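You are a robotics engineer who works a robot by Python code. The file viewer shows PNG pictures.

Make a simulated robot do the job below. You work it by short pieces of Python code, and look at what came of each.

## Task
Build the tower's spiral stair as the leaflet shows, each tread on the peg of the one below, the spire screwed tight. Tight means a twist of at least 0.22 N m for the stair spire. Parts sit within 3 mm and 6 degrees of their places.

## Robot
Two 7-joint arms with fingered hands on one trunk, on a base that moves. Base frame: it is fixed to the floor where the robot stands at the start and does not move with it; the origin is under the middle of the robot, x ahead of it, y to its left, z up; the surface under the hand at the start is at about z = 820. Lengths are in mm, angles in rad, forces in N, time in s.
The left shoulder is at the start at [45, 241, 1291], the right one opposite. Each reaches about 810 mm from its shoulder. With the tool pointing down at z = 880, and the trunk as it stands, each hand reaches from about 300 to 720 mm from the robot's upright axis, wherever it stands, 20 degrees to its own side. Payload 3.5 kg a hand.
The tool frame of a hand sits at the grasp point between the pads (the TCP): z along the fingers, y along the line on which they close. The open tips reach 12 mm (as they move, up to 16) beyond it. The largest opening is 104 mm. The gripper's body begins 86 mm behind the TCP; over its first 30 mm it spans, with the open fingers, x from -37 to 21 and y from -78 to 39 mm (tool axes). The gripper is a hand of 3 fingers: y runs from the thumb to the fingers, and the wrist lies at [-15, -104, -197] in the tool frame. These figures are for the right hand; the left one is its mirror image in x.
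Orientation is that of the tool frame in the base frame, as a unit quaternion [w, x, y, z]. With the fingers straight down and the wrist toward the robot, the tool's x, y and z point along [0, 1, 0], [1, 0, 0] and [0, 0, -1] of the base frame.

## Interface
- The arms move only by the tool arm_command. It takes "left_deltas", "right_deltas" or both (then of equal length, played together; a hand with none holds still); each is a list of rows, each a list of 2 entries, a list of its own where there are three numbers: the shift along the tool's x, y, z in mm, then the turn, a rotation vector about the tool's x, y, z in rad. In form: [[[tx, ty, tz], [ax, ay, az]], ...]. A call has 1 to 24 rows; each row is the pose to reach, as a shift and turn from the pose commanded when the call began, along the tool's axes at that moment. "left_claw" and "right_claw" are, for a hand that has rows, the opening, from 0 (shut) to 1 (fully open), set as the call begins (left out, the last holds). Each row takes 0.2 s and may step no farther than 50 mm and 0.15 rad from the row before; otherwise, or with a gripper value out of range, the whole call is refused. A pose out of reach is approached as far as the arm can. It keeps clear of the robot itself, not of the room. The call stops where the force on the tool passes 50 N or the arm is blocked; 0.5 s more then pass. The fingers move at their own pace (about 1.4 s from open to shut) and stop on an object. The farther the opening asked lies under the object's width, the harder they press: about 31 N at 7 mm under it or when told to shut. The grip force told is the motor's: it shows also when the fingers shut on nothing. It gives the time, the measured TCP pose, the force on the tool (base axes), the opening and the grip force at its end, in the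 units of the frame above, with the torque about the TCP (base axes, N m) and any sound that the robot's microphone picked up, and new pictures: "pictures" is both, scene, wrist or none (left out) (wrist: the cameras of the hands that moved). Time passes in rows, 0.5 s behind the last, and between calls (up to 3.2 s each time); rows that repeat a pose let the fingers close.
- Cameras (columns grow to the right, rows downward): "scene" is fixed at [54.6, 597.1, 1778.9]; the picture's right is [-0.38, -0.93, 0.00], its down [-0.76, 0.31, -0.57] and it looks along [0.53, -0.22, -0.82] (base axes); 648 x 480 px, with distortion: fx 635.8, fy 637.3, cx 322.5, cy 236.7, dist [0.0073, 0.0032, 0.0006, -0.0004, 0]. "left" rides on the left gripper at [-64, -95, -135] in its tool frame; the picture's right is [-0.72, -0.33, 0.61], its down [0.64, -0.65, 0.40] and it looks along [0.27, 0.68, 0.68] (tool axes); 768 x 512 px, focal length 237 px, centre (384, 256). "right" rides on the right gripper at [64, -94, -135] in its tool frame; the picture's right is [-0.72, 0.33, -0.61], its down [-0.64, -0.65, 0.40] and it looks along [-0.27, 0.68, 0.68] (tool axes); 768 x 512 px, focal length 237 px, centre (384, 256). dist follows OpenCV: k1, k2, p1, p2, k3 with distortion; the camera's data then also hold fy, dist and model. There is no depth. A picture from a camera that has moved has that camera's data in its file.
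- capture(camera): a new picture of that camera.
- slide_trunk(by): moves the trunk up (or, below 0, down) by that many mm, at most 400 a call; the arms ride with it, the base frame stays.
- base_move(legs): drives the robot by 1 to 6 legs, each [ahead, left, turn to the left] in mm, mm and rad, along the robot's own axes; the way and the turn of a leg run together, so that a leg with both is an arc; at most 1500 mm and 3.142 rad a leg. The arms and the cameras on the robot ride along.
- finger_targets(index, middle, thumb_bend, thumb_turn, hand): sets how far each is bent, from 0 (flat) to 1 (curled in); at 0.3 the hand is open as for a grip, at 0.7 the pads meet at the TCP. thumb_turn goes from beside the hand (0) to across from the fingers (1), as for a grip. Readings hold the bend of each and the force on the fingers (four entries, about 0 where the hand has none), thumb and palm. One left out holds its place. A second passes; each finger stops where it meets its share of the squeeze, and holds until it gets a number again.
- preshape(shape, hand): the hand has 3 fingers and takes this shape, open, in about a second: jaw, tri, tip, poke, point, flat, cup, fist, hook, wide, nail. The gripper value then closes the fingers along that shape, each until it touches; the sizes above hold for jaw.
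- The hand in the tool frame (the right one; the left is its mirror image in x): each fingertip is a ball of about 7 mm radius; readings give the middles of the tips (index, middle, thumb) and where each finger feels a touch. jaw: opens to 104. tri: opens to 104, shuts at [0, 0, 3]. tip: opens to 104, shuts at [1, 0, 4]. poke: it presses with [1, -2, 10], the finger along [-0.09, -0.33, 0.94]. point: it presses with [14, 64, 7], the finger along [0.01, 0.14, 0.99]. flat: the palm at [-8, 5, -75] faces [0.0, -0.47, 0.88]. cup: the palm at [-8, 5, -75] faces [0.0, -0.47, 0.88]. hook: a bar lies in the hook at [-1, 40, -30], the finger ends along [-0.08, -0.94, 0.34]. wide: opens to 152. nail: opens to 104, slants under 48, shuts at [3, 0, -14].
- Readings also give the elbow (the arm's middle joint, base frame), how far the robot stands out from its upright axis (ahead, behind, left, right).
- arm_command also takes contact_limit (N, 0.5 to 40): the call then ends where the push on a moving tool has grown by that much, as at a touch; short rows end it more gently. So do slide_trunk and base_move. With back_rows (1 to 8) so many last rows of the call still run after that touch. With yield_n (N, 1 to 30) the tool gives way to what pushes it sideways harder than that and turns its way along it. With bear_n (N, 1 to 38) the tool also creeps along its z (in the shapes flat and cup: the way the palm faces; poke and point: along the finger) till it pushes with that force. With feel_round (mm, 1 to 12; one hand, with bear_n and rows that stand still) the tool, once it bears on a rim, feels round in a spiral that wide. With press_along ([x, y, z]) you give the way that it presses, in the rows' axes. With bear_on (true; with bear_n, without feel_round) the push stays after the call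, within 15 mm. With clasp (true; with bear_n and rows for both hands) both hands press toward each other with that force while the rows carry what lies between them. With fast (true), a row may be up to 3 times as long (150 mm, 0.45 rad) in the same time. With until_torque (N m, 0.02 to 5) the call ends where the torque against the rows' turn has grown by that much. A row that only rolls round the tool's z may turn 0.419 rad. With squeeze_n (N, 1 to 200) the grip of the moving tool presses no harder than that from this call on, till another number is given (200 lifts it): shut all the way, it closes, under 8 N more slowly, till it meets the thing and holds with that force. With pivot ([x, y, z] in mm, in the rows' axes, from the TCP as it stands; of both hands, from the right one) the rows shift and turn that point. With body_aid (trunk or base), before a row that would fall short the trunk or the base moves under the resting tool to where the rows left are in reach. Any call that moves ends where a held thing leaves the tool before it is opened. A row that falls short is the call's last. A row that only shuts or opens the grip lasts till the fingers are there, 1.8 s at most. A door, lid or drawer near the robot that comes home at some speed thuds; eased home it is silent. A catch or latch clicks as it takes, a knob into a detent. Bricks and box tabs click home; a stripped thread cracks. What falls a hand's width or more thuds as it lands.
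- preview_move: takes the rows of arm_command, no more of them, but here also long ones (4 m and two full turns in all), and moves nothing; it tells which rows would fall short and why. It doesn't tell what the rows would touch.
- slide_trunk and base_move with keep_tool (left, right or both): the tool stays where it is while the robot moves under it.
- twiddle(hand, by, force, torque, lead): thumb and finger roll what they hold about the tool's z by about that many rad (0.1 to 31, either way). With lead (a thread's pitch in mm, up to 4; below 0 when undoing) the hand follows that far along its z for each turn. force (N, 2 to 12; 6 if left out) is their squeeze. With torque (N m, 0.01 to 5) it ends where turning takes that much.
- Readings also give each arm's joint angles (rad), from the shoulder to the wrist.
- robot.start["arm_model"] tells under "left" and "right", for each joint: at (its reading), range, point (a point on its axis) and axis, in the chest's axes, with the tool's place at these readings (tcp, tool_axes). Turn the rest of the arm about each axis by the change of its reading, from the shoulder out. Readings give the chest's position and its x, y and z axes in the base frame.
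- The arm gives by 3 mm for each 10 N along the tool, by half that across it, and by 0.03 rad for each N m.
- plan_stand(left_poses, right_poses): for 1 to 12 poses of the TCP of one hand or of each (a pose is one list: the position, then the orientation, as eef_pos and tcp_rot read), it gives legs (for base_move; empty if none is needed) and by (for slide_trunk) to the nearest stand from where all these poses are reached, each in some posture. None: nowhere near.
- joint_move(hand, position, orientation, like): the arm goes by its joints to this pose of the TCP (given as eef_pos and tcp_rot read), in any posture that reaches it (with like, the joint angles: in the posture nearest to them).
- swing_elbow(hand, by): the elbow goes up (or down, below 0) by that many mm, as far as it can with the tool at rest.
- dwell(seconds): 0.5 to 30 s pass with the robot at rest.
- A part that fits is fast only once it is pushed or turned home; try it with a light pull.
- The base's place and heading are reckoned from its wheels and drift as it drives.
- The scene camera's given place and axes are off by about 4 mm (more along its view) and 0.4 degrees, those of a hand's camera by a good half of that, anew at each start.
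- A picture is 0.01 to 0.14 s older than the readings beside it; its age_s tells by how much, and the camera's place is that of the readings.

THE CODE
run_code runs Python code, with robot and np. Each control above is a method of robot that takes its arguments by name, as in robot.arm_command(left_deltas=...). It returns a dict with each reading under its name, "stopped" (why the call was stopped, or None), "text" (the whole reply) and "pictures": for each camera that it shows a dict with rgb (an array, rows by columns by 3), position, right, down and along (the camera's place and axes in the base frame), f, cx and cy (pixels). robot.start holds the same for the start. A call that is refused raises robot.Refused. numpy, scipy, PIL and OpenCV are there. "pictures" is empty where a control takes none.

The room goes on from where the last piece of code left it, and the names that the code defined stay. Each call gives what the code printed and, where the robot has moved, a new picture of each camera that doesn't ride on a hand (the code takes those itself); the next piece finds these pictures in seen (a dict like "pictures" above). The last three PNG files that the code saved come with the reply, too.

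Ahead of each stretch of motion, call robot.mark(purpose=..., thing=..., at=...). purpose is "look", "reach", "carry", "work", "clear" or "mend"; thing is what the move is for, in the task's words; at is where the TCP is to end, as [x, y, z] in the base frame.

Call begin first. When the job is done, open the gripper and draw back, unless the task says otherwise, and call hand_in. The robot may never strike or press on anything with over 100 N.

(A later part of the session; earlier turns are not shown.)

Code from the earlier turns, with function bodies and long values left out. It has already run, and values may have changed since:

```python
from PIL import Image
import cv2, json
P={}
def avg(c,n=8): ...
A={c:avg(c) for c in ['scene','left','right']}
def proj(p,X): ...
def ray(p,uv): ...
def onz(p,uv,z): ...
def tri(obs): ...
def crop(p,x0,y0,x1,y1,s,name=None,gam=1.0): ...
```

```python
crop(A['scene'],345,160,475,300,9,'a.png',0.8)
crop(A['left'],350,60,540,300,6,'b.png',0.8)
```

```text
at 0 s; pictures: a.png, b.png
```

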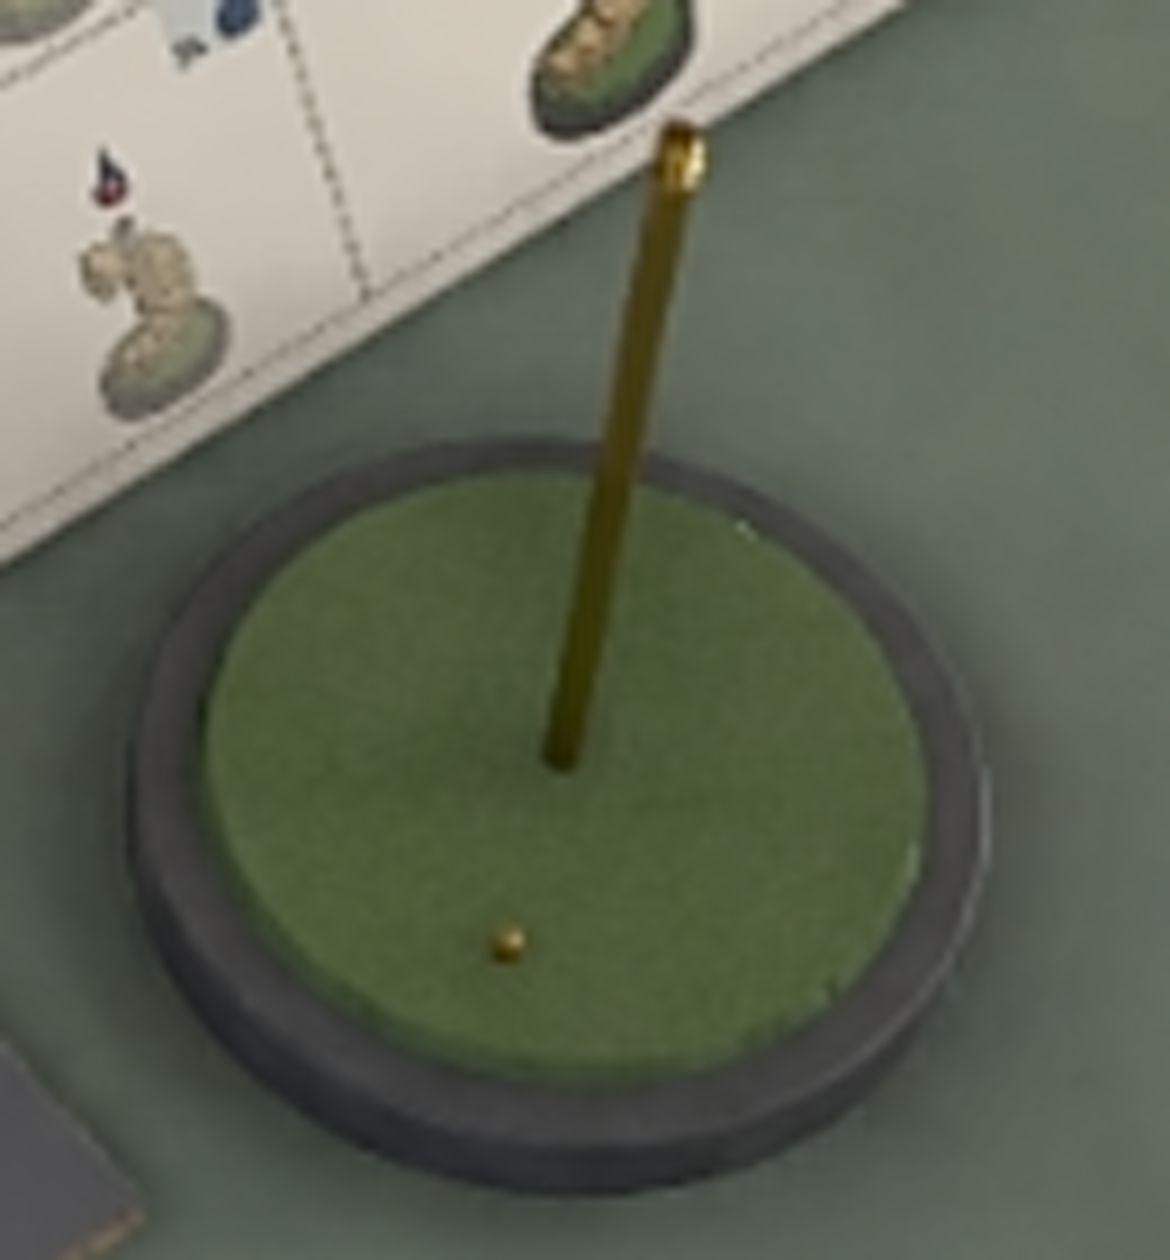

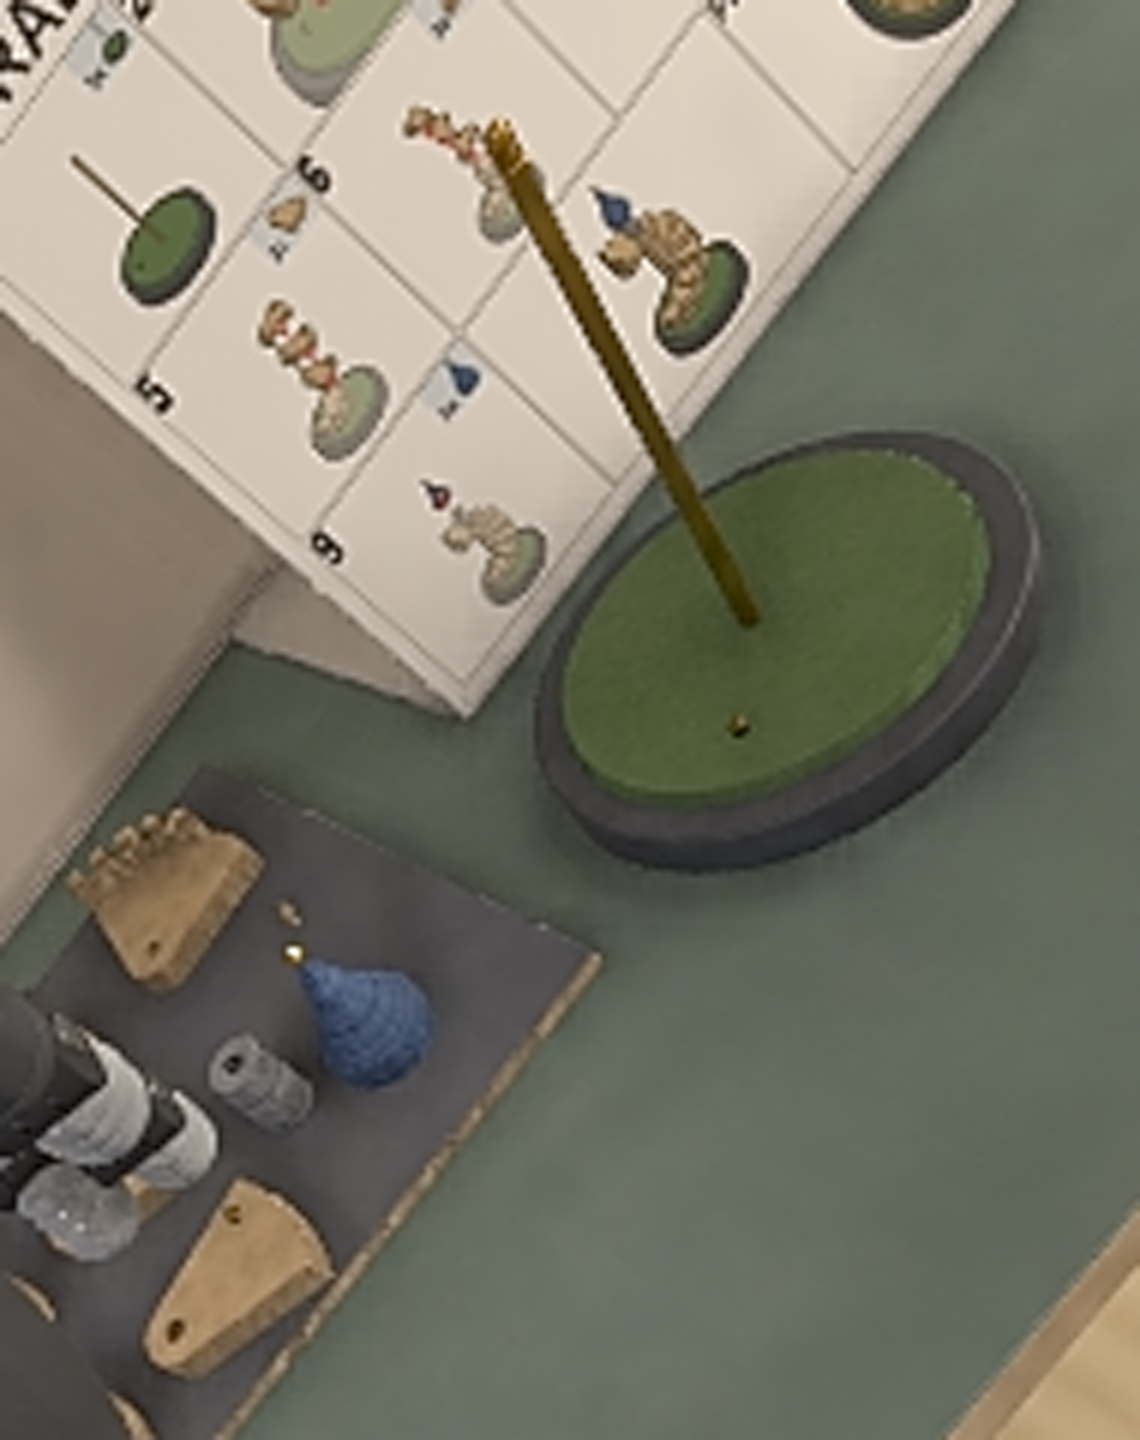

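```python
def cp(x0,y0,s): return lambda u,v: np.array([x0+(u+.5)/s-.5,y0+(v+.5)/s-.5])
sb=cp(180,180,7); sa=cp(60,230,6); sc=cp(345,160,9); rc=cp(0,0,5); lb=cp(350,60,6)
F={
'Ta_h':dict(scene=sb(123,610),right=rc(397,238)),
'Ta_p':dict(scene=sb(254,478),right=rc(613,336)),
'Tb_h':dict(scene=sb(310,853),right=rc(118,328)),
'Tb_p':dict(scene=sb(446,714),right=rc(384,435)),
'Tc_h':dict(scene=sb(509,1113),left=lb(176,1329)),
'Tc_p':dict(scene=sb(649,966),right=rc(79,567),left=lb(233,1214)),
'Td_p':dict(scene=sa(644,282),right=rc(203,76)),
'L_h':dict(scene=sb(528,436),right=rc(775,514),left=lb(153,947)),
'S_h':dict(scene=sb(729,741),right=rc(396,577),left=lb(233,1063)),
'Sp_t':dict(scene=sb(921,644),right=rc(526,645),left=lb(293,952)),
'dowel':dict(scene=sb(787,495),right=rc(833,690),left=lb(289,912)),
'mat1':dict(scene=sb(1265,798),right=rc(700,1050),left=lb(598,956)),
'mat2':dict(scene=sb(645,108),right=rc(1157,622),left=lb(203,765)),
'bpeg':dict(scene=sc(508,942),right=rc(1002,1168),left=lb(739,725)),
'rodfoot':dict(scene=sc(561,756),right=rc(1180,1166),left=lb(748,618)),
'rodtop':dict(scene=sc(683,140),right=rc(1326,798),left=lb(498,132)),
'leafBL':dict(scene=cp(280,0,6)(371,1350),right=cp(225,10,5)(38,850),left=cp(320,0,6)(646,1078)),
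'leafTL':dict(scene=cp(280,0,6)(52,420),right=cp(225,10,5)(430,46),left=cp(320,0,6)(40,545)),
'leafBR':dict(scene=cp(280,0,6)(1326,755),left=cp(320,0,6)(1308,207)),
}
X0={}
for k,o in F.items():
    X,res=tri([(A[c],uv) for c,uv in o.items()]); X0[k]=X
    print(k,np.round(X,1),[list(r) for r in res])
for k,uv in dict(a=(207,563),b=(525,403),c=(346,831),d=(676,625),e=(504,1087),f=(841,863)).items():
    print(k,np.round(onz(A['scene'],sa(*uv),836),1))
```

```text
Ta_h [685.1 576.6 844.4] [[np.float64(-0.1), np.float64(-0.4)], [np.float64(-0.4), np.float64(0.2)]]
Ta_p [709.1 535.3 846.6] [[np.float64(-0.0), np.float64(-0.3)], [np.float64(-0.3), np.float64(0.2)]]
Tb_h [602.3 553.8 844.1] [[np.float64(-0.2), np.float64(-0.6)], [np.float64(-0.7), np.float64(0.4)]]
Tb_p [625.2 511.9 846.7] [[np.float64(-0.1), np.float64(-0.5)], [np.float64(-0.5), np.float64(0.3)]]
Tc_h [516.6 532.  845.3] [[np.float64(-0.1), np.float64(0.8)], [np.float64(-0.1), np.float64(-0.6)]]
Tc_p [542.  490.6 844.8] [[np.float64(-1.1), np.float64(0.2)], [np.float64(-2.0), np.float64(0.5)], [np.float64(0.3), np.float64(-1.2)]]
Td_p [684.5 630.  845.9] [[np.float64(-0.1), np.float64(-0.5)], [np.float64(-0.6), np.float64(0.3)]]
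L_h [696.6 468.4 843.5] [[np.float64(-0.8), np.float64(0.3)], [np.float64(-0.7), np.float64(0.3)], [np.float64(0.1), np.float64(-0.9)]]
S_h [581.  455.5 864.8] [[np.float64(-1.2), np.float64(0.2)], [np.float64(-1.6), np.float64(0.3)], [np.float64(0.4), np.float64(-1.2)]]
Sp_t [573.7 408.9 890.9] [[np.float64(-1.2), np.float64(0.3)], [np.float64(-1.3), np.float64(0.6)], [np.float64(0.3), np.float64(-1.2)]]
dowel [660.3 412.  835.2] [[np.float64(-0.9), np.float64(0.3)], [np.float64(-0.7), np.float64(0.7)], [np.float64(0.0), np.float64(-1.0)]]
mat1 [538.9 333.3 825.2] [[np.float64(-1.5), np.float64(0.4)], [np.float64(-1.1), np.float64(1.0)], [np.float64(0.4), np.float64(-1.5)]]
mat2 [797.  404.  827.6] [[np.float64(-1.5), np.float64(1.3)], [np.float64(-0.4), np.float64(-0.3)], [np.float64(0.6), np.float64(-1.5)]]
bpeg [552.7 252.  850.2] [[np.float64(-1.8), np.float64(0.6)], [np.float64(-0.6), np.float64(0.7)], [np.float64(0.8), np.float64(-1.7)]]
rodfoot [590.  222.1 847.6] [[np.float64(-1.9), np.float64(0.2)], [np.float64(-0.7), np.float64(0.6)], [np.float64(1.1), np.float64(-1.6)]]
rodtop [ 589.9  221.1 1030.6] [[np.float64(-2.2), np.float64(1.3)], [np.float64(0.2), np.float64(0.5)], [np.float64(0.9), np.float64(-2.9)]]
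leafBL [685.9 306.3 825.6] [[np.float64(-1.5), np.float64(0.4)], [np.float64(-0.8), np.float64(0.7)], [np.float64(0.3), np.float64(-1.5)]]
leafTL [ 833.1  345.  1084. ] [[np.float64(-1.9), np.float64(1.4)], [np.float64(-0.1), np.float64(0.0)], [np.float64(0.4), np.float64(-2.1)]]
leafBR [ 800.9 -102.5  820.8] [[np.float64(-2.4), np.float64(0.3)], [np.float64(2.2), np.float64(-2.2)]]
a [646.9 763.7 836. ]
b [663.6 671.4 836. ]
c [554.3 744.3 836. ]
d [580.  649.1 836. ]
e [470.6 721.3 836. ]
f [496.6 626.2 836. ]
at 0 s; pictures: none, as the robot has not moved
```

```python
from scipy.optimize import least_squares
from scipy.spatial.transform import Rotation as Rot
np.set_printoptions(suppress=True,precision=2,linewidth=150)
def adj(p,d):
    q=dict(p); R=Rot.from_rotvec(d[3:6]).as_matrix()
    q['position']=p['position']+d[:3]
    for k in ['right','down','along']: q[k]=R@p[k]
    return q
keys=list(F); cams=['scene','left','right']
def res(x):
    C={c:adj(A[c],x[6*i:6*i+6]) for i,c in enumerate(cams)}
    Xs=x[18:].reshape(-1,3); r=[]
    for k,X in zip(keys,Xs):
        for c,uv in F[k].items(): r+=list((proj(C[c],X)[0]-uv)/(0.25 if k[:3] not in('mat','lea','dow','rod') else 0.5))
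    for i,(a,b) in enumerate([(4,.007),(2.4,.004),(2.4,.004)]):
        r+=list(x[6*i:6*i+3]/a)+list(x[6*i+3:6*i+6]/b)
    D=dict(zip(keys,Xs))
    for k in ['Tb_h','Tc_h','L_h']: r.append((D[k][2]-D['Ta_h'][2])/0.1)
    for k in ['Tb_p','Tc_p','Td_p']: r.append((D[k][2]-D['Ta_p'][2])/0.2)
    r.append((D['mat1'][2]-D['mat2'][2])/0.3)
    r+=list((D['rodtop']-D['rodfoot'])[:2]/0.3)
    return np.array(r)
s=least_squares(res,np.r_[np.zeros(18),np.ravel([X0[k] for k in keys])],x_scale='jac')
print(s.cost,s.x[:18].reshape(3,6)*[1,1,1,57.3,57.3,57.3])
C0={c:adj(A[c],s.x[6*i:6*i+6]) for i,c in enumerate(cams)}
X1=dict(zip(keys,s.x[18:].reshape(-1,3)))
for k in keys: print(k,X1[k])
def topview(p,x0,x1,y0,y1,z,s,gam=0.8):
    xs=np.arange(x1,x0,-1/s); ys=np.arange(y1,y0,-1/s)
    Y,X=np.meshgrid(ys,xs)
    uv=proj(p,np.stack([X.ravel(),Y.ravel(),np.full(X.size,z)],-1)).astype(np.float32)
    im=cv2.remap(p['rgb'].astype(np.float32),uv[:,0].reshape(X.shape),uv[:,1].reshape(X.shape),cv2.INTER_CUBIC)
    return (255*(np.clip(im,0,255)/255)**gam).astype(np.uint8)
Image.fromarray(topview(C0['scene'],420,800,120,820,X1['Ta_h'][2],2.2)).save('a.png')
for uv in [(305,480),(648,212),(494,79),(283,165),(0,319)]: print(uv,onz(C0['scene'],uv,822))
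for uv in [(416,419),(0,339)]: print('r',uv,onz(C0['right'],uv,822))
for uv in [(331,511),(265,511),(250,385),(756,0)]: print('l',uv,onz(C0['left'],uv,822))
```

```text
10.104065608729776 [[ 1.08  1.55 -1.49  0.19  0.01  0.15]
 [-0.63  0.22  0.58 -0.02  0.1  -0.08]
 [ 0.24 -0.77 -0.04 -0.12  0.13  0.07]]
Ta_h [689.65 582.88 836.14]
Ta_p [714.28 541.36 838.05]
Tb_h [605.73 559.69 836.14]
Tb_p [629.33 517.67 838.07]
Tc_h [522.43 536.74 836.14]
Tc_p [545.21 494.4  838.06]
Td_p [688.66 636.66 838.04]
L_h [701.72 472.29 836.15]
S_h [584.69 458.87 858.16]
Sp_t [577.33 411.84 884.75]
dowel [665.03 415.24 828.02]
mat1 [542.15 335.23 818.65]
mat2 [804.43 406.85 818.69]
bpeg [556.42 253.02 843.03]
rodfoot [593.8  222.38 840.59]
rodtop [ 593.72  222.27 1026.24]
leafBL [691.45 308.08 817.63]
leafTL [ 837.84  347.   1080.52]
leafBR [800.52 -98.84 819.33]
(305, 480) [288.35 535.34 822.  ]
(648, 212) [ 498.98 -235.39  822.  ]
(494, 79) [ 927.28 -157.94  822.  ]
(283, 165) [866.32 360.26 822.  ]
(0, 319) [723.17 917.07 822.  ]
r (416, 419) [ 512.55 -277.66  822.  ]
r (0, 339) [356.4  283.68 822.  ]
l (331, 511) [214.7  797.23 822.  ]
l (265, 511) [263.49 988.32 822.  ]
l (250, 385) [ 554.82 1071.69  822.  ]
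l (756, 0) [ 475.46 -152.56  822.  ]
at 0 s; pictures: a.png
```

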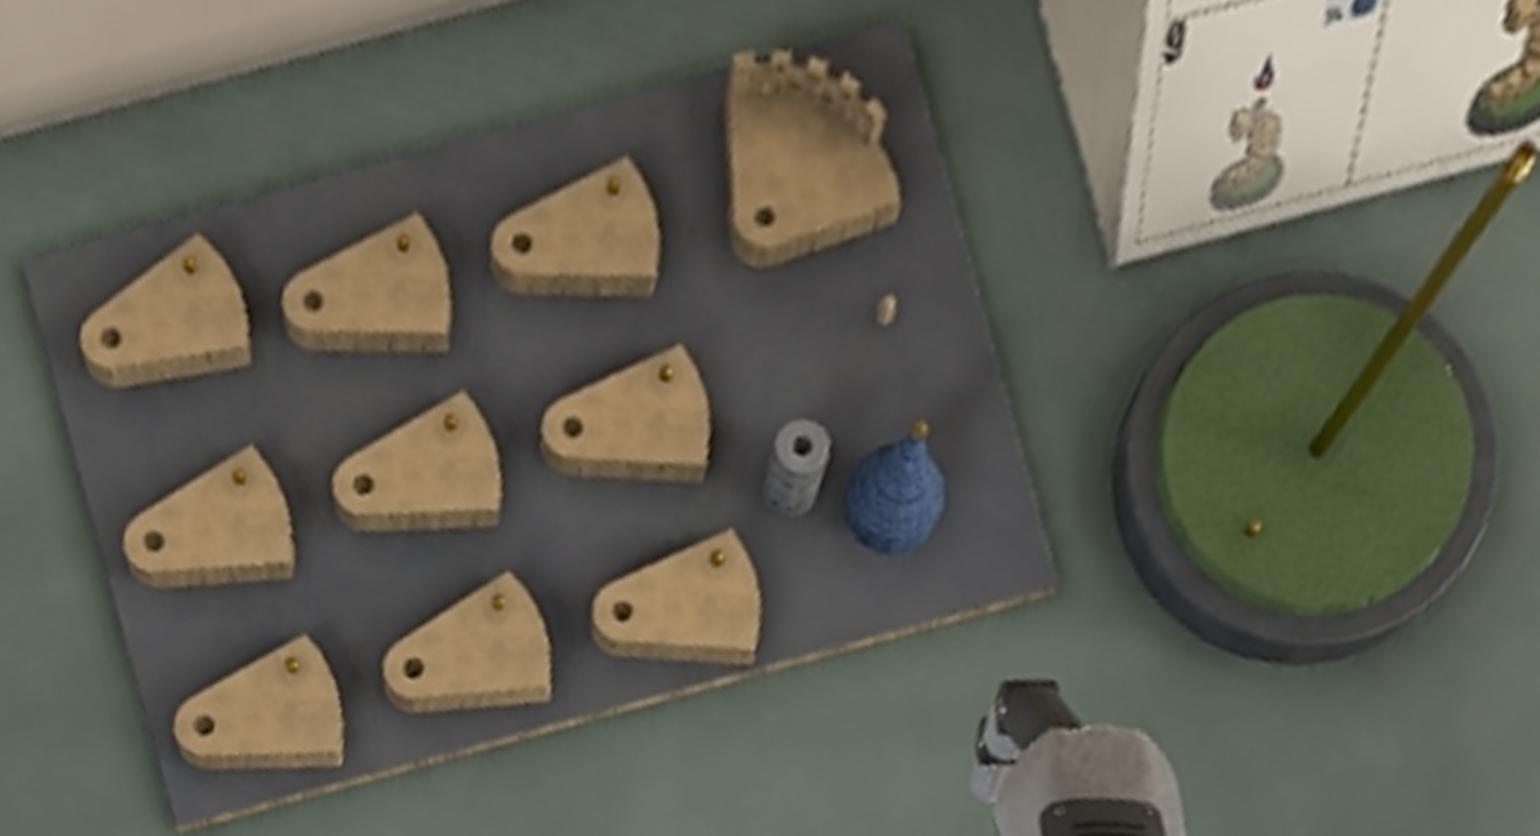

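```python
ta=np.radians(15.3); eu=np.array([np.cos(ta),np.sin(ta),0]); ev=np.array([-np.sin(ta),np.cos(ta),0])
def line_uz(obs):
    # horizontal line along ev: intersect rays in the (u,z) plane
    M=np.zeros((2,2));b=np.zeros(2)
    for p,uv in obs:
        v=ray(p,uv); d=np.array([v@eu,v[2]]); d/=np.linalg.norm(d); o=np.array([p['position']@eu,p['position'][2]])
        Q=np.eye(2)-np.outer(d,d); M+=Q;b+=Q@o
    return np.linalg.solve(M,b)
print('shelf front bottom',line_uz([(C0['scene'],(0,160)),(C0['scene'],(345,0)),(C0['right'],(676,190)),(C0['right'],(550,15))]))
print('table front',line_uz([(C0['scene'],(305,480)),(C0['scene'],(648,212)),(C0['right'],(0,339)),(C0['left'],(331,511))]))
print('low shelf1 corner',tri([(C0['scene'],(584,302)),(C0['left'],(711,138))])[0]@np.array([eu,ev,[0,0,1]]).T)
print('low shelf2 corner',tri([(C0['scene'],(543,361)),(C0['left'],(679,213))])[0]@np.array([eu,ev,[0,0,1]]).T)
# leaflet rectified
BL,TL,BR=X1['leafBL'],X1['leafTL'],X1['leafBR']
BR=BL-ev*421
def rect(p,s,a0,a1,b0,b1):
    ex=(BR-BL)/np.linalg.norm(BR-BL); ey=(TL-BL)/np.linalg.norm(TL-BL)
    a,b=np.meshgrid(np.arange(a0,a1,1/s),np.arange(b1,b0,-1/s))
    uv=proj(p,BL+a.ravel()[:,None]*ex+b.ravel()[:,None]*ey).astype(np.float32)
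    im=cv2.remap(p['rgb'].astype(np.float32),uv[:,0].reshape(a.shape),uv[:,1].reshape(a.shape),cv2.INTER_LANCZOS4)
    return np.clip(im,0,255).astype(np.uint8)
Image.fromarray(np.hstack([rect(C0[c],8,285,385,0,100) for c in ['scene','left']])).save('a.png')
Image.fromarray(rect(C0['scene'],3.5,0,421,0,303)).save('b.png')
for z in [150,250,350]:
    print(z,[onz(C0['left'],uv,z)[:2] for uv in [(768,300),(700,322),(675,370),(700,435),(768,495)]],[onz(C0['right'],uv,z)[:2] for uv in [(10,511),(130,465),(198,511)]])
```

```text
shelf front bottom [ 735.92 1308.09]
table front [419.38 818.65]
low shelf1 corner [ 423.59 -359.73  470.04]
low shelf2 corner [ 422.91 -357.73  137.83]
150 [array([ 210.82, -123.19]), array([234.59,  11.7 ]), array([170.44, 149.75]), array([ 46.64, 228.35]), array([-66.38, 222.25])] [array([ 89.35, 216.  ]), array([214.94,  80.93]), array([ 182.29, -151.07])]
250 [array([209.15, -78.53]), array([230.69,  43.66]), array([172.58, 168.71]), array([ 60.44, 239.9 ]), array([-41.94, 234.38])] [array([115.17, 207.64]), array([229.39,  84.79]), array([ 199.7 , -126.22])]
350 [array([207.49, -33.87]), array([226.79,  75.62]), array([174.72, 187.67]), array([ 74.23, 251.46]), array([-17.5 , 246.52])] [array([140.98, 199.29]), array([243.85,  88.65]), array([ 217.11, -101.38])]
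at 0 s; pictures: a.png, b.png
```

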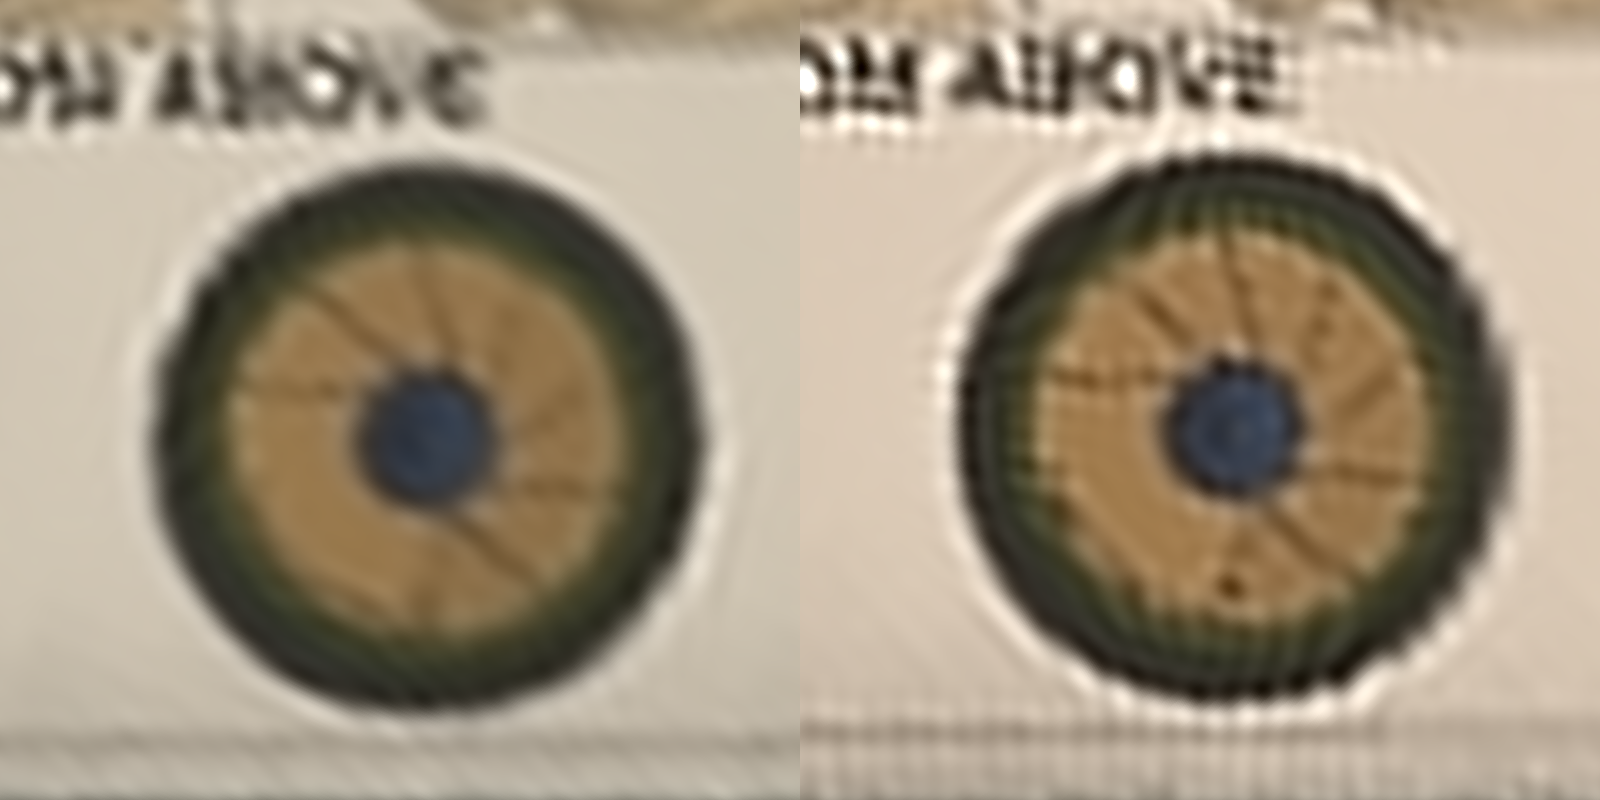

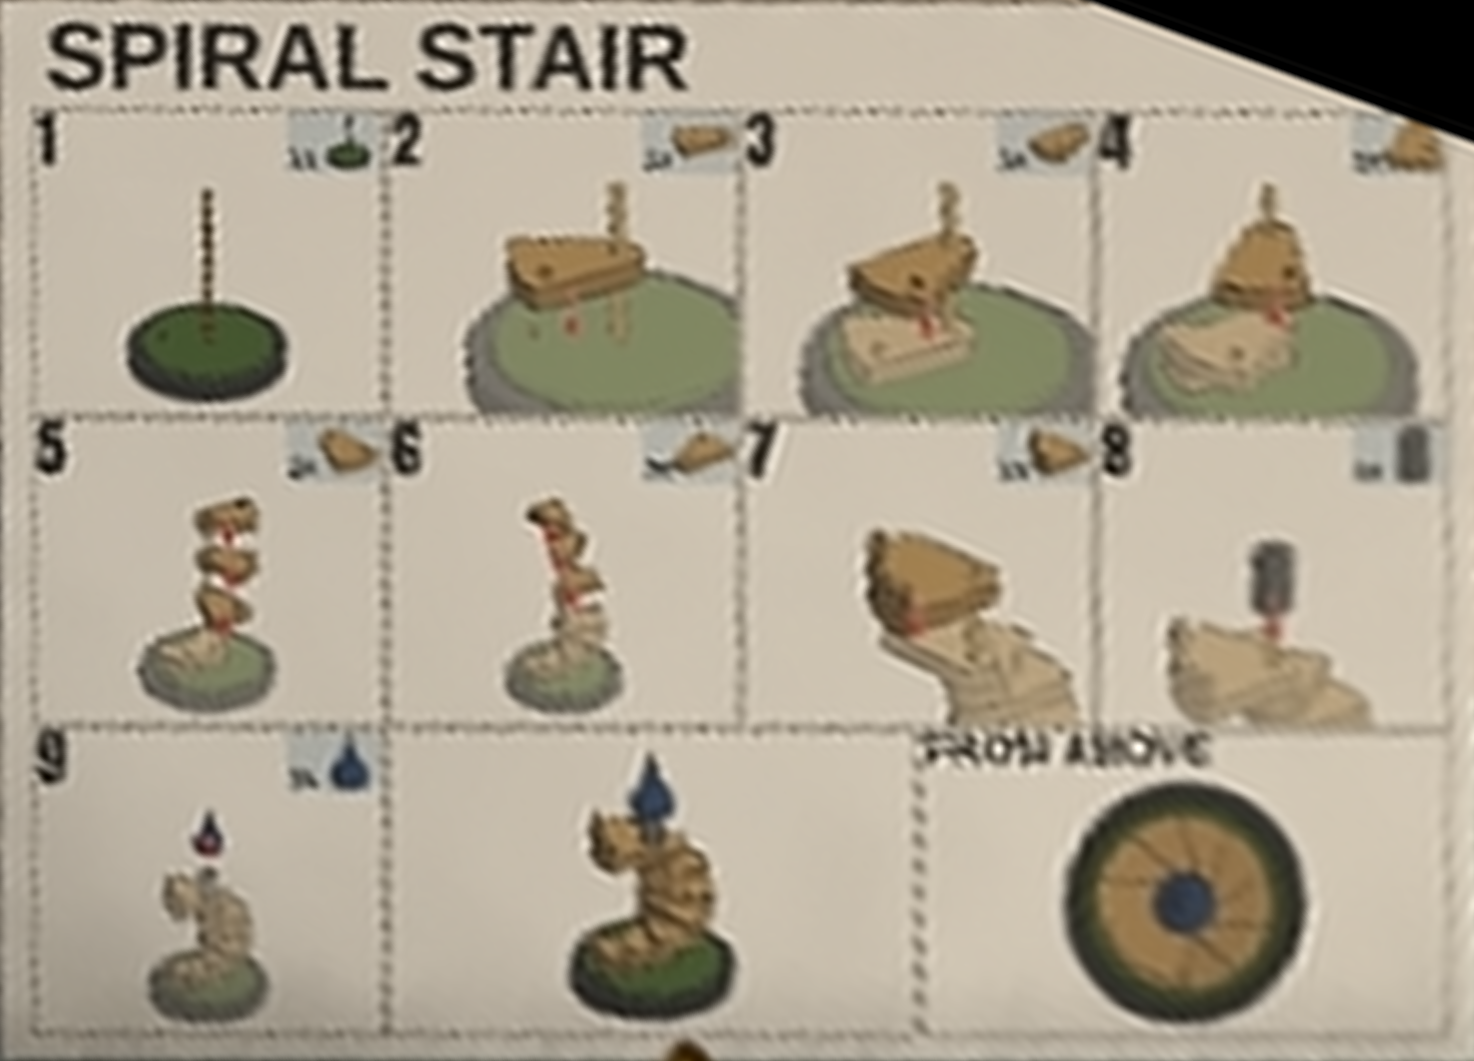

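```python
AM=robot.start['arm_model']
def rv(v): return Rot.from_rotvec(v).as_matrix()
def rodr(a,t):
    K=np.array([[0,-a[2],a[1]],[a[2],0,-a[0]],[-a[1],a[0],0]]); return np.eye(3)+np.sin(t)*K+(1-np.cos(t))*K@K
MD={h:dict(at=np.array(m['at']),pt=np.array(m['point']),ax=np.array(m['axis'])/np.linalg.norm(m['axis'],axis=1)[:,None],tcp=np.array(m['tcp']),R=np.array(m['tool_axes']).T,lim=np.array(m['range'])) for h,m in AM.items()}
def fk(h,q):
    m=MD[h]; R=np.eye(3); t=np.zeros(3); pts=[];axs=[]
    for i in range(7):
        pts.append(R@m['pt'][i]+t); axs.append(R@m['ax'][i])
        Ri=rodr(m['ax'][i],q[i]-m['at'][i]); t=t+R@(m['pt'][i]-Ri@m['pt'][i]); R=R@Ri
    return R@m['tcp']+t,R@m['R'],np.array(pts),np.array(axs)
def ik(h,p,R,q0,n=60,qn=None):
    m=MD[h]; q=np.array(q0,float); lo,hi=m['lim'][:,0],m['lim'][:,1]; mid=(lo+hi)/2; half=(hi-lo)/2
    for it in range(n):
        pc,Rc,pts,axs=fk(h,q)
        e=np.r_[(p-pc)/300,Rot.from_matrix(R@Rc.T).as_rotvec()]
        J=np.vstack([np.cross(axs,pc-pts).T/300,axs.T])
        Jp=J.T@np.linalg.inv(J@J.T+1e-4*np.eye(6))
        g=-((q-mid)/half)**7/half*0.3
        dq=Jp@e+((np.eye(7)-Jp@J)@g if it<n-6 else 0)
        dq*=min(1,0.3/max(1e-9,np.abs(dq).max()))
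        q=np.clip(q+dq,lo+.01,hi-.01)
    pc,Rc,pts,axs=fk(h,q)
    return q,np.linalg.norm(p-pc)+300*np.linalg.norm(Rot.from_matrix(R@Rc.T).as_rotvec()),np.min(np.minimum(q-lo,hi-q)),pts
def Rpsi(psi):
    c,s=np.cos(np.radians(psi)),np.sin(np.radians(psi))
    return np.array([[-s,c,0],[c,s,0],[0,0,-1.]])
def dirv(a): return np.array([np.cos(np.radians(a)),np.sin(np.radians(a)),0])
def chest(u,v,hd,dz=0):
    Rz=rv([0,0,np.radians(hd)]); c=u*eu+v*ev+Rz@np.array([23.4,0,1292.6+dz])
    return c,Rz@np.array(robot.start['chest axes']).T
rod=np.array([593.7,222.3,0])
holes=np.array([[522,537],[497,626],[471,721],[606,560],[580,649],[554,744],[690,583],[664,671],[647,764]])
def evalstand(u,v,hd,dz,verbose=False):
    c,Rc=chest(u,v,hd,dz); out=[]
    q0=np.array([0.6,0.5,-0.6,1.5,-1.5,1.2,0.])
    def S(p,psi,q,n=25): return ik('right',Rc.T@(p-c),Rc.T@Rpsi(psi),q,n)
    for i in [0,2,6,8]:
        q,e,mg,pts=S(np.r_[holes[i],828]+38*dirv(-76),14,q0,50); out.append((f'pick{i}',e,mg,q,pts@Rc.T+c))
    qc,e,mg,pts=S(rod+[0,0,1045]+38*dirv(-57),33,q0,50)
    for seq in ([33,69,105,141,177],[-3,-39,-75,-111]):
        q=qc
        for psi in seq:
            k=(psi+111)//36
            q,e,mg,pts=S(rod+[0,0,1045]+38*dirv(psi-90),psi,q); out.append((f'top{k}',e,mg,q,pts@Rc.T+c))
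            q2,e,mg,pts=S(rod+[0,0,850+15*k]+38*dirv(psi-90),psi,q); out.append((f'low{k}',e,mg,q2,pts@Rc.T+c))
    if verbose:
        for n,e,mg,q,pts in out: print(n,round(e,1),round(mg,2),q,'elb',np.round([pts[3]@eu,pts[3]@ev,pts[3][2]]),'wr',np.round([pts[5]@eu,pts[5]@ev,pts[5][2]]))
    return max(o[1] for o in out),min(o[2] for o in out),[o[0] for o in out if o[1]>1 or o[2]<.08]
import time;t=time.time()
for u,v,hd,dz in [(140,450,15,0),(140,450,15,-100),(140,450,35,0),(140,450,35,-100),(140,380,45,0),(140,380,45,-100),(140,520,30,-50),(140,520,45,-50),(140,450,55,-50)]:
    print(u,v,hd,dz,evalstand(u,v,hd,dz))
print(time.time()-t)
v=ray(C0['right'],(676,190)); o=C0['right']['position']; X=o+v*(736-o@eu)/(v@eu); print('shelf end',X@ev,X[2])
```

```text
140 450 15 0 (np.float64(1151.2194264957354), np.float64(0.009999999999999787), ['pick0', 'pick2', 'pick6', 'pick8', 'low6', 'top7', 'low7', 'top8', 'low8', 'top3', 'low3', 'top2', 'low2', 'top1', 'low1', 'top0', 'low0'])
140 450 15 -100 (np.float64(1165.1773730614993), np.float64(0.009999999999999787), ['pick0', 'pick2', 'pick6', 'pick8', 'top4', 'top7', 'low7', 'top8', 'low8', 'top3', 'low3', 'top2', 'low2', 'top1', 'low1', 'top0', 'low0'])
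140 450 35 0 (np.float64(1070.805033611759), np.float64(0.009999999999999787), ['pick0', 'pick8', 'top4', 'low4', 'top5', 'low5', 'top6', 'low6', 'top7', 'low7', 'top8', 'low8', 'low3', 'top1', 'top0'])
140 450 35 -100 (np.float64(1545.8309314791368), np.float64(0.009999999999999787), ['pick8', 'top4', 'low4', 'top5', 'low5', 'top6', 'low6', 'top7', 'low7', 'top8', 'low8', 'top1', 'top0'])
140 380 45 0 (np.float64(108.20341209638518), np.float64(0.009999999999999787), ['pick0', 'pick8', 'top7', 'low7', 'top8', 'low8', 'low3', 'top2', 'top1', 'top0'])
140 380 45 -100 (np.float64(997.4034061526495), np.float64(0.009999999999999787), ['top4', 'top5', 'low5', 'top6', 'low6', 'top7', 'low7', 'top8', 'low8', 'top2'])
140 520 30 -50 (np.float64(1495.893170963593), np.float64(0.009999999999999787), ['pick0', 'pick8', 'low6', 'top7', 'low7', 'low8', 'top3', 'low3', 'top2', 'low2', 'top1', 'low1', 'top0', 'low0'])
140 520 45 -50 (np.float64(1037.3304400657316), np.float64(0.009999999999999787), ['pick0', 'top4', 'low4', 'top5', 'low5', 'top6', 'low6', 'top7', 'low7'])
140 450 55 -50 (np.float64(1030.8325632781182), np.float64(0.009999999999999787), ['pick0', 'top4', 'low4', 'top5', 'low5', 'top6', 'low6', 'top7', 'low7', 'top8', 'top3', 'top2'])
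4.103144884109497
shelf end -431.4387649277638 1322.8247540751508
at 0 s; pictures: none, as the robot has not moved
```

```python
def ik(h,p,R,q0,n=60,wl=0.02):
    m=MD[h]; lo,hi=m['lim'][:,0],m['lim'][:,1]; mid=(lo+hi)/2; half=(hi-lo)/2
    q0=np.clip(np.array(q0,float),lo+.02,hi-.02)
    def f(q):
        pc,Rc,pts,axs=fk(h,q)
        return np.r_[(pc-p)/300,Rot.from_matrix(Rc@R.T).as_rotvec(),wl*((q-mid)/half)**5,0.002*(q-q0)]
    def J(q):
        pc,Rc,pts,axs=fk(h,q)
        return np.vstack([np.cross(axs,pc-pts).T/300,axs.T,np.diag(wl*5*((q-mid)/half)**4/half),0.002*np.eye(7)])
    q=least_squares(f,q0,J,bounds=(lo,hi),max_nfev=n).x
    pc,Rc,pts,axs=fk(h,q)
    return q,np.linalg.norm(p-pc)+300*np.linalg.norm(Rot.from_matrix(R@Rc.T).as_rotvec()),np.min(np.minimum(q-lo,hi-q)),pts
def evalstand(u,v,hd,dz,verbose=False):
    c,Rc=chest(u,v,hd,dz); out=[]
    q0=np.array([0.6,0.5,-0.6,1.5,-1.3,1.2,0.])
    def S(p,psi,q,n=25): return ik('right',Rc.T@(p-c),Rc.T@Rpsi(psi),q,n,0.008)
    for i in [0,2,6,8]:
        q,e,mg,pts=S(np.r_[holes[i],828]+38*dirv(-76),14,q0,50); out.append((f'pick{i}',e,mg,q,pts@Rc.T+c))
    qc,e,mg,pts=S(rod+[0,0,1045]+38*dirv(-57),33,q0,50)
    for seq in ([33,69,105,141,177],[-3,-39,-75,-111]):
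        q=qc
        for psi in seq:
            k=(psi+111)//36
            q,e,mg,pts=S(rod+[0,0,1045]+38*dirv(psi-90),psi,q); out.append((f'top{k}',e,mg,q,pts@Rc.T+c))
            q2,e,mg,pts=S(rod+[0,0,850+15*k]+38*dirv(psi-90),psi,q); out.append((f'low{k}',e,mg,q2,pts@Rc.T+c))
    if verbose:
        for n,e,mg,q,pts in out: print(n,round(e,1),round(mg,2),q,'elb',np.round([pts[3]@eu,pts[3]@ev,pts[3][2]]),'wr',np.round([pts[5]@eu,pts[5]@ev,pts[5][2]]))
    return [(o[0],int(o[1]),round(float(o[2]),2)) for o in out if o[1]>2 or o[2]<.08]
t=time.time()
for u,v,hd,dz in [(140,450,15,0),(140,450,15,-100),(140,450,35,0),(140,450,35,-100),(140,380,45,0),(140,380,45,-100),(140,520,30,-50),(140,520,45,-50),(140,450,55,-50),(140,380,65,-50),(140,300,65,-50),(140,300,85,-50)]:
    print(u,v,hd,dz,evalstand(u,v,hd,dz))
print(time.time()-t)
evalstand(140,380,55,-50,True)
```

```text
140 450 15 0 [('pick6', 28, 0.17), ('pick8', 108, 0.03), ('low4', 0, 0.0), ('low5', 34, 0.0), ('top6', 13, 0.0), ('low6', 74, 0.0), ('top7', 51, 0.0), ('low7', 98, 0.0), ('top8', 60, 0.0), ('low8', 96, 0.0), ('low3', 0, 0.0), ('low2', 22, 0.0), ('low1', 76, 0.0), ('top0', 0, 0.01), ('low0', 133, 0.0)]
140 450 15 -100 [('pick8', 68, 0.0), ('top6', 0, 0.05), ('low6', 15, 0.0), ('top7', 28, 0.0), ('low7', 47, 0.0), ('top8', 36, 0.0), ('low8', 51, 0.0), ('top3', 63, 0.0), ('low1', 0, 0.0), ('top0', 0, 0.03), ('low0', 49, 0.0)]
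140 450 35 0 [('pick0', 0, 0.01), ('pick8', 18, 0.17), ('low6', 0, 0.03), ('low7', 12, 0.0), ('low8', 0, 0.01), ('low1', 6, 0.0), ('top0', 0, 0.07), ('low0', 46, 0.0)]
140 450 35 -100 [('low0', 0, 0.0)]
140 380 45 0 [('pick0', 0, 0.05), ('pick8', 14, 0.17), ('top7', 0, 0.06), ('top8', 99, 0.0), ('low8', 87, 0.0), ('low3', 0, 0.0), ('top2', 0, 0.05), ('low0', 28, 0.0)]
140 380 45 -100 [('top4', 3, 0.0), ('top5', 0, 0.06), ('top7', 0, 0.0), ('low7', 0, 0.05), ('top8', 113, 0.0), ('low8', 103, 0.0), ('top2', 0, 0.06)]
140 520 30 -50 [('pick0', 0, 0.07), ('low6', 14, 0.0), ('top7', 0, 0.04), ('low7', 27, 0.0), ('low8', 3, 0.0), ('low0', 3, 0.0)]
140 520 45 -50 [('pick0', 11, 0.0), ('top7', 0, 0.03), ('low7', 0, 0.04), ('top8', 165, 0.0), ('low8', 167, 0.0)]
140 450 55 -50 [('pick0', 15, 0.0), ('top4', 79, 0.0), ('top7', 0, 0.01), ('low7', 0, 0.0), ('top8', 173, 0.0), ('low8', 165, 0.0), ('top3', 20, 0.0), ('top2', 0, 0.02)]
140 380 65 -50 [('pick0', 4, 0.0), ('top7', 0, 0.02), ('low7', 0, 0.0), ('top8', 162, 0.0), ('low8', 155, 0.0), ('top3', 0, 0.05), ('top2', 47, 0.0), ('top1', 69, 0.0), ('top0', 42, 0.0), ('low0', 0, 0.0)]
140 300 65 -50 [('top4', 49, 0.0), ('low4', 0, 0.07), ('top5', 0, 0.02), ('top7', 0, 0.07), ('top8', 100, 0.0), ('low8', 96, 0.0), ('top3', 46, 0.0), ('low3', 0, 0.0), ('top2', 54, 0.0), ('low2', 0, 0.05), ('top1', 7, 0.0)]
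140 300 85 -50 [('pick0', 9, 0.0), ('low5', 0, 0.08), ('top7', 0, 0.0), ('low7', 4, 0.0), ('top8', 174, 0.0), ('low8', 166, 0.0), ('top3', 0, 0.08), ('top2', 32, 0.0), ('top1', 28, 0.0), ('top0', 42, 0.0), ('low0', 0, 0.0)]
7.734139919281006
pick0 0.1 0.03 [ 1.12  1.18 -1.84  2.17 -2.83  1.39 -1.04] elb [ 589.   92. 1165.] wr [ 540.  329. 1025.]
pick2 0.0 0.4 [ 1.41  0.53 -2.01  1.71 -2.46  1.41 -0.92] elb [ 613.  291. 1168.] wr [ 539.  520. 1025.]
pick6 0.0 0.31 [ 1.16  1.11 -1.65  1.55 -2.55  0.97 -1.51] elb [ 600.  115. 1165.] wr [ 714.  329. 1025.]
pick8 0.0 0.56 [ 1.36  0.51 -1.86  1.01 -2.31  0.99 -1.5 ] elb [ 609.  295. 1157.] wr [ 720.  515. 1025.]
top4 26.7 0.0 [ 1.33  2.53 -1.55  2.2  -1.57  0.66 -3.  ] elb [ 284.  -69. 1312.] wr [ 547.   -4. 1240.]
low4 0.1 0.29 [ 1.17  2.28 -1.97  2.02 -2.    0.13 -2.69] elb [ 360.  -71. 1310.] wr [ 548.  -25. 1107.]
top5 0.0 0.13 [ 0.04  2.44 -1.44  1.83 -2.36 -0.89 -2.3 ] elb [ 472.   62. 1453.] wr [ 612.  -58. 1242.]
low5 0.0 0.46 [ 0.1   2.1  -1.45  1.74 -2.28 -0.69 -2.51] elb [ 502.   11. 1370.] wr [ 612.  -58. 1122.]
top6 0.0 0.19 [-0.23  2.37 -1.25  1.59 -2.54 -1.24 -2.57] elb [ 525.   89. 1428.] wr [ 684.  -47. 1242.]
low6 0.0 0.32 [-0.4   2.14 -1.1   1.53 -2.49 -1.08 -2.68] elb [ 556.   64. 1360.] wr [ 684.  -47. 1137.]
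top7 0.1 0.06 [-0.4   2.4  -1.03  1.5  -2.81 -1.4  -2.87] elb [ 550.  118. 1418.] wr [ 735.    4. 1242.]
low7 0.0 0.07 [-0.61  2.24 -0.88  1.45 -2.76 -1.25 -2.93] elb [ 580.  106. 1361.] wr [ 735.    4. 1152.]
top8 126.7 0.0 [-0.69  2.57 -0.8   1.45 -2.86 -1.5  -3.  ] elb [ 582.  199. 1402.] wr [ 787.  112. 1232.]
low8 121.6 0.0 [-0.86  2.52 -0.68  1.47 -2.86 -1.31 -3.  ] elb [ 604.  205. 1363.] wr [ 778.  126. 1159.]
top3 5.0 0.0 [ 1.68  2.57 -1.57  2.4  -2.08  1.21 -2.21] elb [ 265.  -74. 1231.] wr [ 519.   42. 1243.]
low3 0.1 0.13 [ 1.55  2.39 -2.16  2.25 -2.73  0.8  -1.69] elb [ 312.  -80. 1243.] wr [ 516.   40. 1092.]
top2 6.8 0.0 [ 1.3   2.38 -1.43  2.51 -2.13  1.49 -1.25] elb [ 330.  -72. 1311.] wr [ 532.  109. 1243.]
low2 0.1 0.18 [ 0.79  1.96 -1.75  2.33 -2.68  1.18 -0.54] elb [ 465.  -40. 1304.] wr [ 527.  112. 1077.]
top1 0.1 0.09 [ 0.65  2.24 -0.98  2.42 -1.71  1.56 -0.46] elb [ 428.  -21. 1390.] wr [ 579.  162. 1242.]
low1 0.0 0.31 [ 0.19  1.78 -1.06  2.2  -2.14  1.35 -0.1 ] elb [ 526.   -2. 1282.] wr [ 579.  162. 1062.]
top0 0.0 0.36 [ 0.26  2.2  -0.69  2.15 -1.24  1.55 -0.07] elb [ 482.   21. 1406.] wr [ 650.  173. 1242.]
low0 0.0 0.54 [-0.03  1.63 -0.67  1.92 -1.71  1.47  0.13] elb [ 537.    4. 1240.] wr [ 650.  173. 1047.]
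at 0 s; pictures: none, as the robot has not moved
```

```python
def quatR(q): return Rot.from_quat([q[1],q[2],q[3],q[0]]).as_matrix()
def Rquat(R):
    x,y,z,w=Rot.from_matrix(R).as_quat(); return [float(w),float(x),float(y),float(z)]
pT=np.array(robot.start['right_eef_pos']); RT=quatR(robot.start['right_tcp_rot'])
def sideview(p,pT,RT,x=0,s=5):
    y,z=np.meshgrid(np.arange(-110,100,1/s),np.arange(-130,30,1/s))
    W=pT+np.stack([np.full(y.size,x),y.ravel(),z.ravel()],-1)@RT.T
    uv=proj(p,W).astype(np.float32)
    im=cv2.remap(p['rgb'].astype(np.float32),uv[:,0].reshape(y.shape),uv[:,1].reshape(y.shape),cv2.INTER_CUBIC)
    im=(255*(np.clip(im,0,255)/255)**0.7).astype(np.uint8)
    for yy in range(-100,100,20): cv2.line(im,((yy+110)*s,0),((yy+110)*s,799),(255,255,0) if yy else (255,0,0),1)
    for zz in range(-120,30,20): cv2.line(im,(0,(zz+130)*s),(1049,(zz+130)*s),(255,255,0) if zz else (255,0,0),1)
    return im
Image.fromarray(sideview(A['right'],pT,RT)).save('a.png')
Image.fromarray(sideview(C0['scene'],pT,RT)).save('b.png')
def evalstand(u,v,hd,dz,verbose=False):
    c,Rc=chest(u,v,hd,dz); out=[]
    q0=np.array([0.6,0.5,-0.6,1.5,-1.3,1.2,0.])
    def S(n,p,psi,q):
        q,e,mg,pts=ik('right',Rc.T@(p-c),Rc.T@Rpsi(psi),q,30,0.008); out.append((n,e,mg,q,pts@Rc.T+c)); return q
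    for i in [1,2,3,6,8]: S(f'pick{i}',np.r_[holes[i],828]+38*dirv(-76),14,q0)
    for i in [0,4]: S(f'pickL{i}',np.r_[holes[i],828]+24*dirv(-76),-70,q0)
    S('land',np.r_[701,472,828]+24*dirv(-50),-50,q0)
    qc=ik('right',Rc.T@(rod+[0,0,1045]+38*dirv(-57)-c),Rc.T@Rpsi(33),q0,50,0.008)[0]
    for seq in ([33,69,105],[-3,-39,-75,-111]):
        q=qc
        for psi in seq:
            k=(psi+111)//36
            q=S(f'top{k}',rod+[0,0,1045]+38*dirv(psi-90),psi,q)
            S(f'low{k}',rod+[0,0,850+15*k]+38*dirv(psi-90),psi,q)
        if psi==105: S('topL',rod+[0,0,1045]+24*dirv(126),126,q)
    if verbose:
        for n,e,mg,q,pts in out: print(n,round(e,1),round(mg,2),q,'elb',np.round([pts[3]@eu,pts[3]@ev,pts[3][2]]),'wr',np.round([pts[5]@eu,pts[5]@ev,pts[5][2]]))
    return [(o[0],int(o[1]),round(float(o[2]),2)) for o in out if o[1]>2 or o[2]<.15]
for dz in [-80,-160]:
  for hd in [25,35,45]:
    for v in [360,420,480]:
        print(140,v,hd,dz,evalstand(140,v,hd,dz))
```

```text
140 360 25 -80 [('pick8', 86, 0.04), ('pickL4', 95, 0.0), ('land', 18, 0.17), ('top4', 0, 0.07), ('low1', 0, 0.0), ('top0', 0, 0.0), ('low0', 49, 0.0)]
140 420 25 -80 [('pick8', 46, 0.11), ('pickL4', 54, 0.05), ('low6', 0, 0.14), ('low1', 0, 0.07), ('top0', 0, 0.1), ('low0', 11, 0.0)]
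140 480 25 -80 [('pick8', 12, 0.17), ('pickL4', 18, 0.13), ('low6', 0, 0.02), ('low0', 0, 0.0)]
140 360 35 -80 [('pick8', 39, 0.17), ('pickL4', 51, 0.12), ('top4', 0, 0.1), ('top2', 0, 0.13), ('low1', 0, 0.0), ('top0', 0, 0.0), ('low0', 24, 0.0)]
140 420 35 -80 [('pickL4', 10, 0.17), ('low1', 0, 0.14), ('top0', 0, 0.09), ('low0', 0, 0.0)]
140 480 35 -80 [('low0', 0, 0.06)]
140 360 45 -80 [('pickL4', 6, 0.18), ('top4', 0, 0.08), ('top5', 0, 0.08), ('top6', 0, 0.11), ('topL', 0, 0.01), ('top3', 0, 0.09), ('top2', 0, 0.02), ('low2', 0, 0.15)]
140 420 45 -80 [('top4', 36, 0.0), ('low4', 8, 0.0), ('top5', 0, 0.12), ('topL', 0, 0.06), ('top2', 0, 0.1)]
140 480 45 -80 [('top4', 83, 0.0), ('topL', 0, 0.12)]
140 360 25 -160 [('pick8', 63, 0.02), ('pickL4', 75, 0.0), ('top4', 0, 0.06), ('top3', 126, 0.0), ('top0', 0, 0.03), ('low0', 22, 0.0)]
140 420 25 -160 [('pick8', 23, 0.1), ('pickL4', 33, 0.03), ('top3', 88, 0.0), ('top0', 0, 0.1), ('low0', 0, 0.01)]
140 480 25 -160 [('top3', 47, 0.0), ('low0', 0, 0.14)]
140 360 35 -160 [('pick8', 16, 0.17), ('pickL4', 30, 0.11), ('top4', 0, 0.05), ('top3', 129, 0.0), ('low2', 0, 0.15), ('low1', 0, 0.11), ('top0', 0, 0.06), ('low0', 13, 0.0)]
140 420 35 -160 [('top4', 0, 0.15), ('top3', 91, 0.0), ('low0', 0, 0.0)]
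140 480 35 -160 [('top3', 49, 0.0), ('low0', 0, 0.1)]
140 360 45 -160 [('top4', 0, 0.07), ('top5', 155, 0.0), ('top6', 312, 0.0), ('low6', 0, 0.14), ('topL', 358, 0.0), ('low3', 0, 0.09), ('top2', 0, 0.11), ('low2', 0, 0.04)]
140 420 45 -160 [('top4', 36, 0.0), ('low4', 27, 0.0), ('top5', 208, 0.0), ('top6', 349, 0.0), ('low6', 386, 0.0), ('topL', 382, 0.0), ('low2', 0, 0.12)]
140 480 45 -160 [('top4', 91, 0.0), ('low4', 70, 0.0), ('top5', 265, 0.0), ('top6', 395, 0.0), ('low6', 431, 0.0), ('topL', 417, 0.0)]
at 0 s; pictures: a.png, b.png
```

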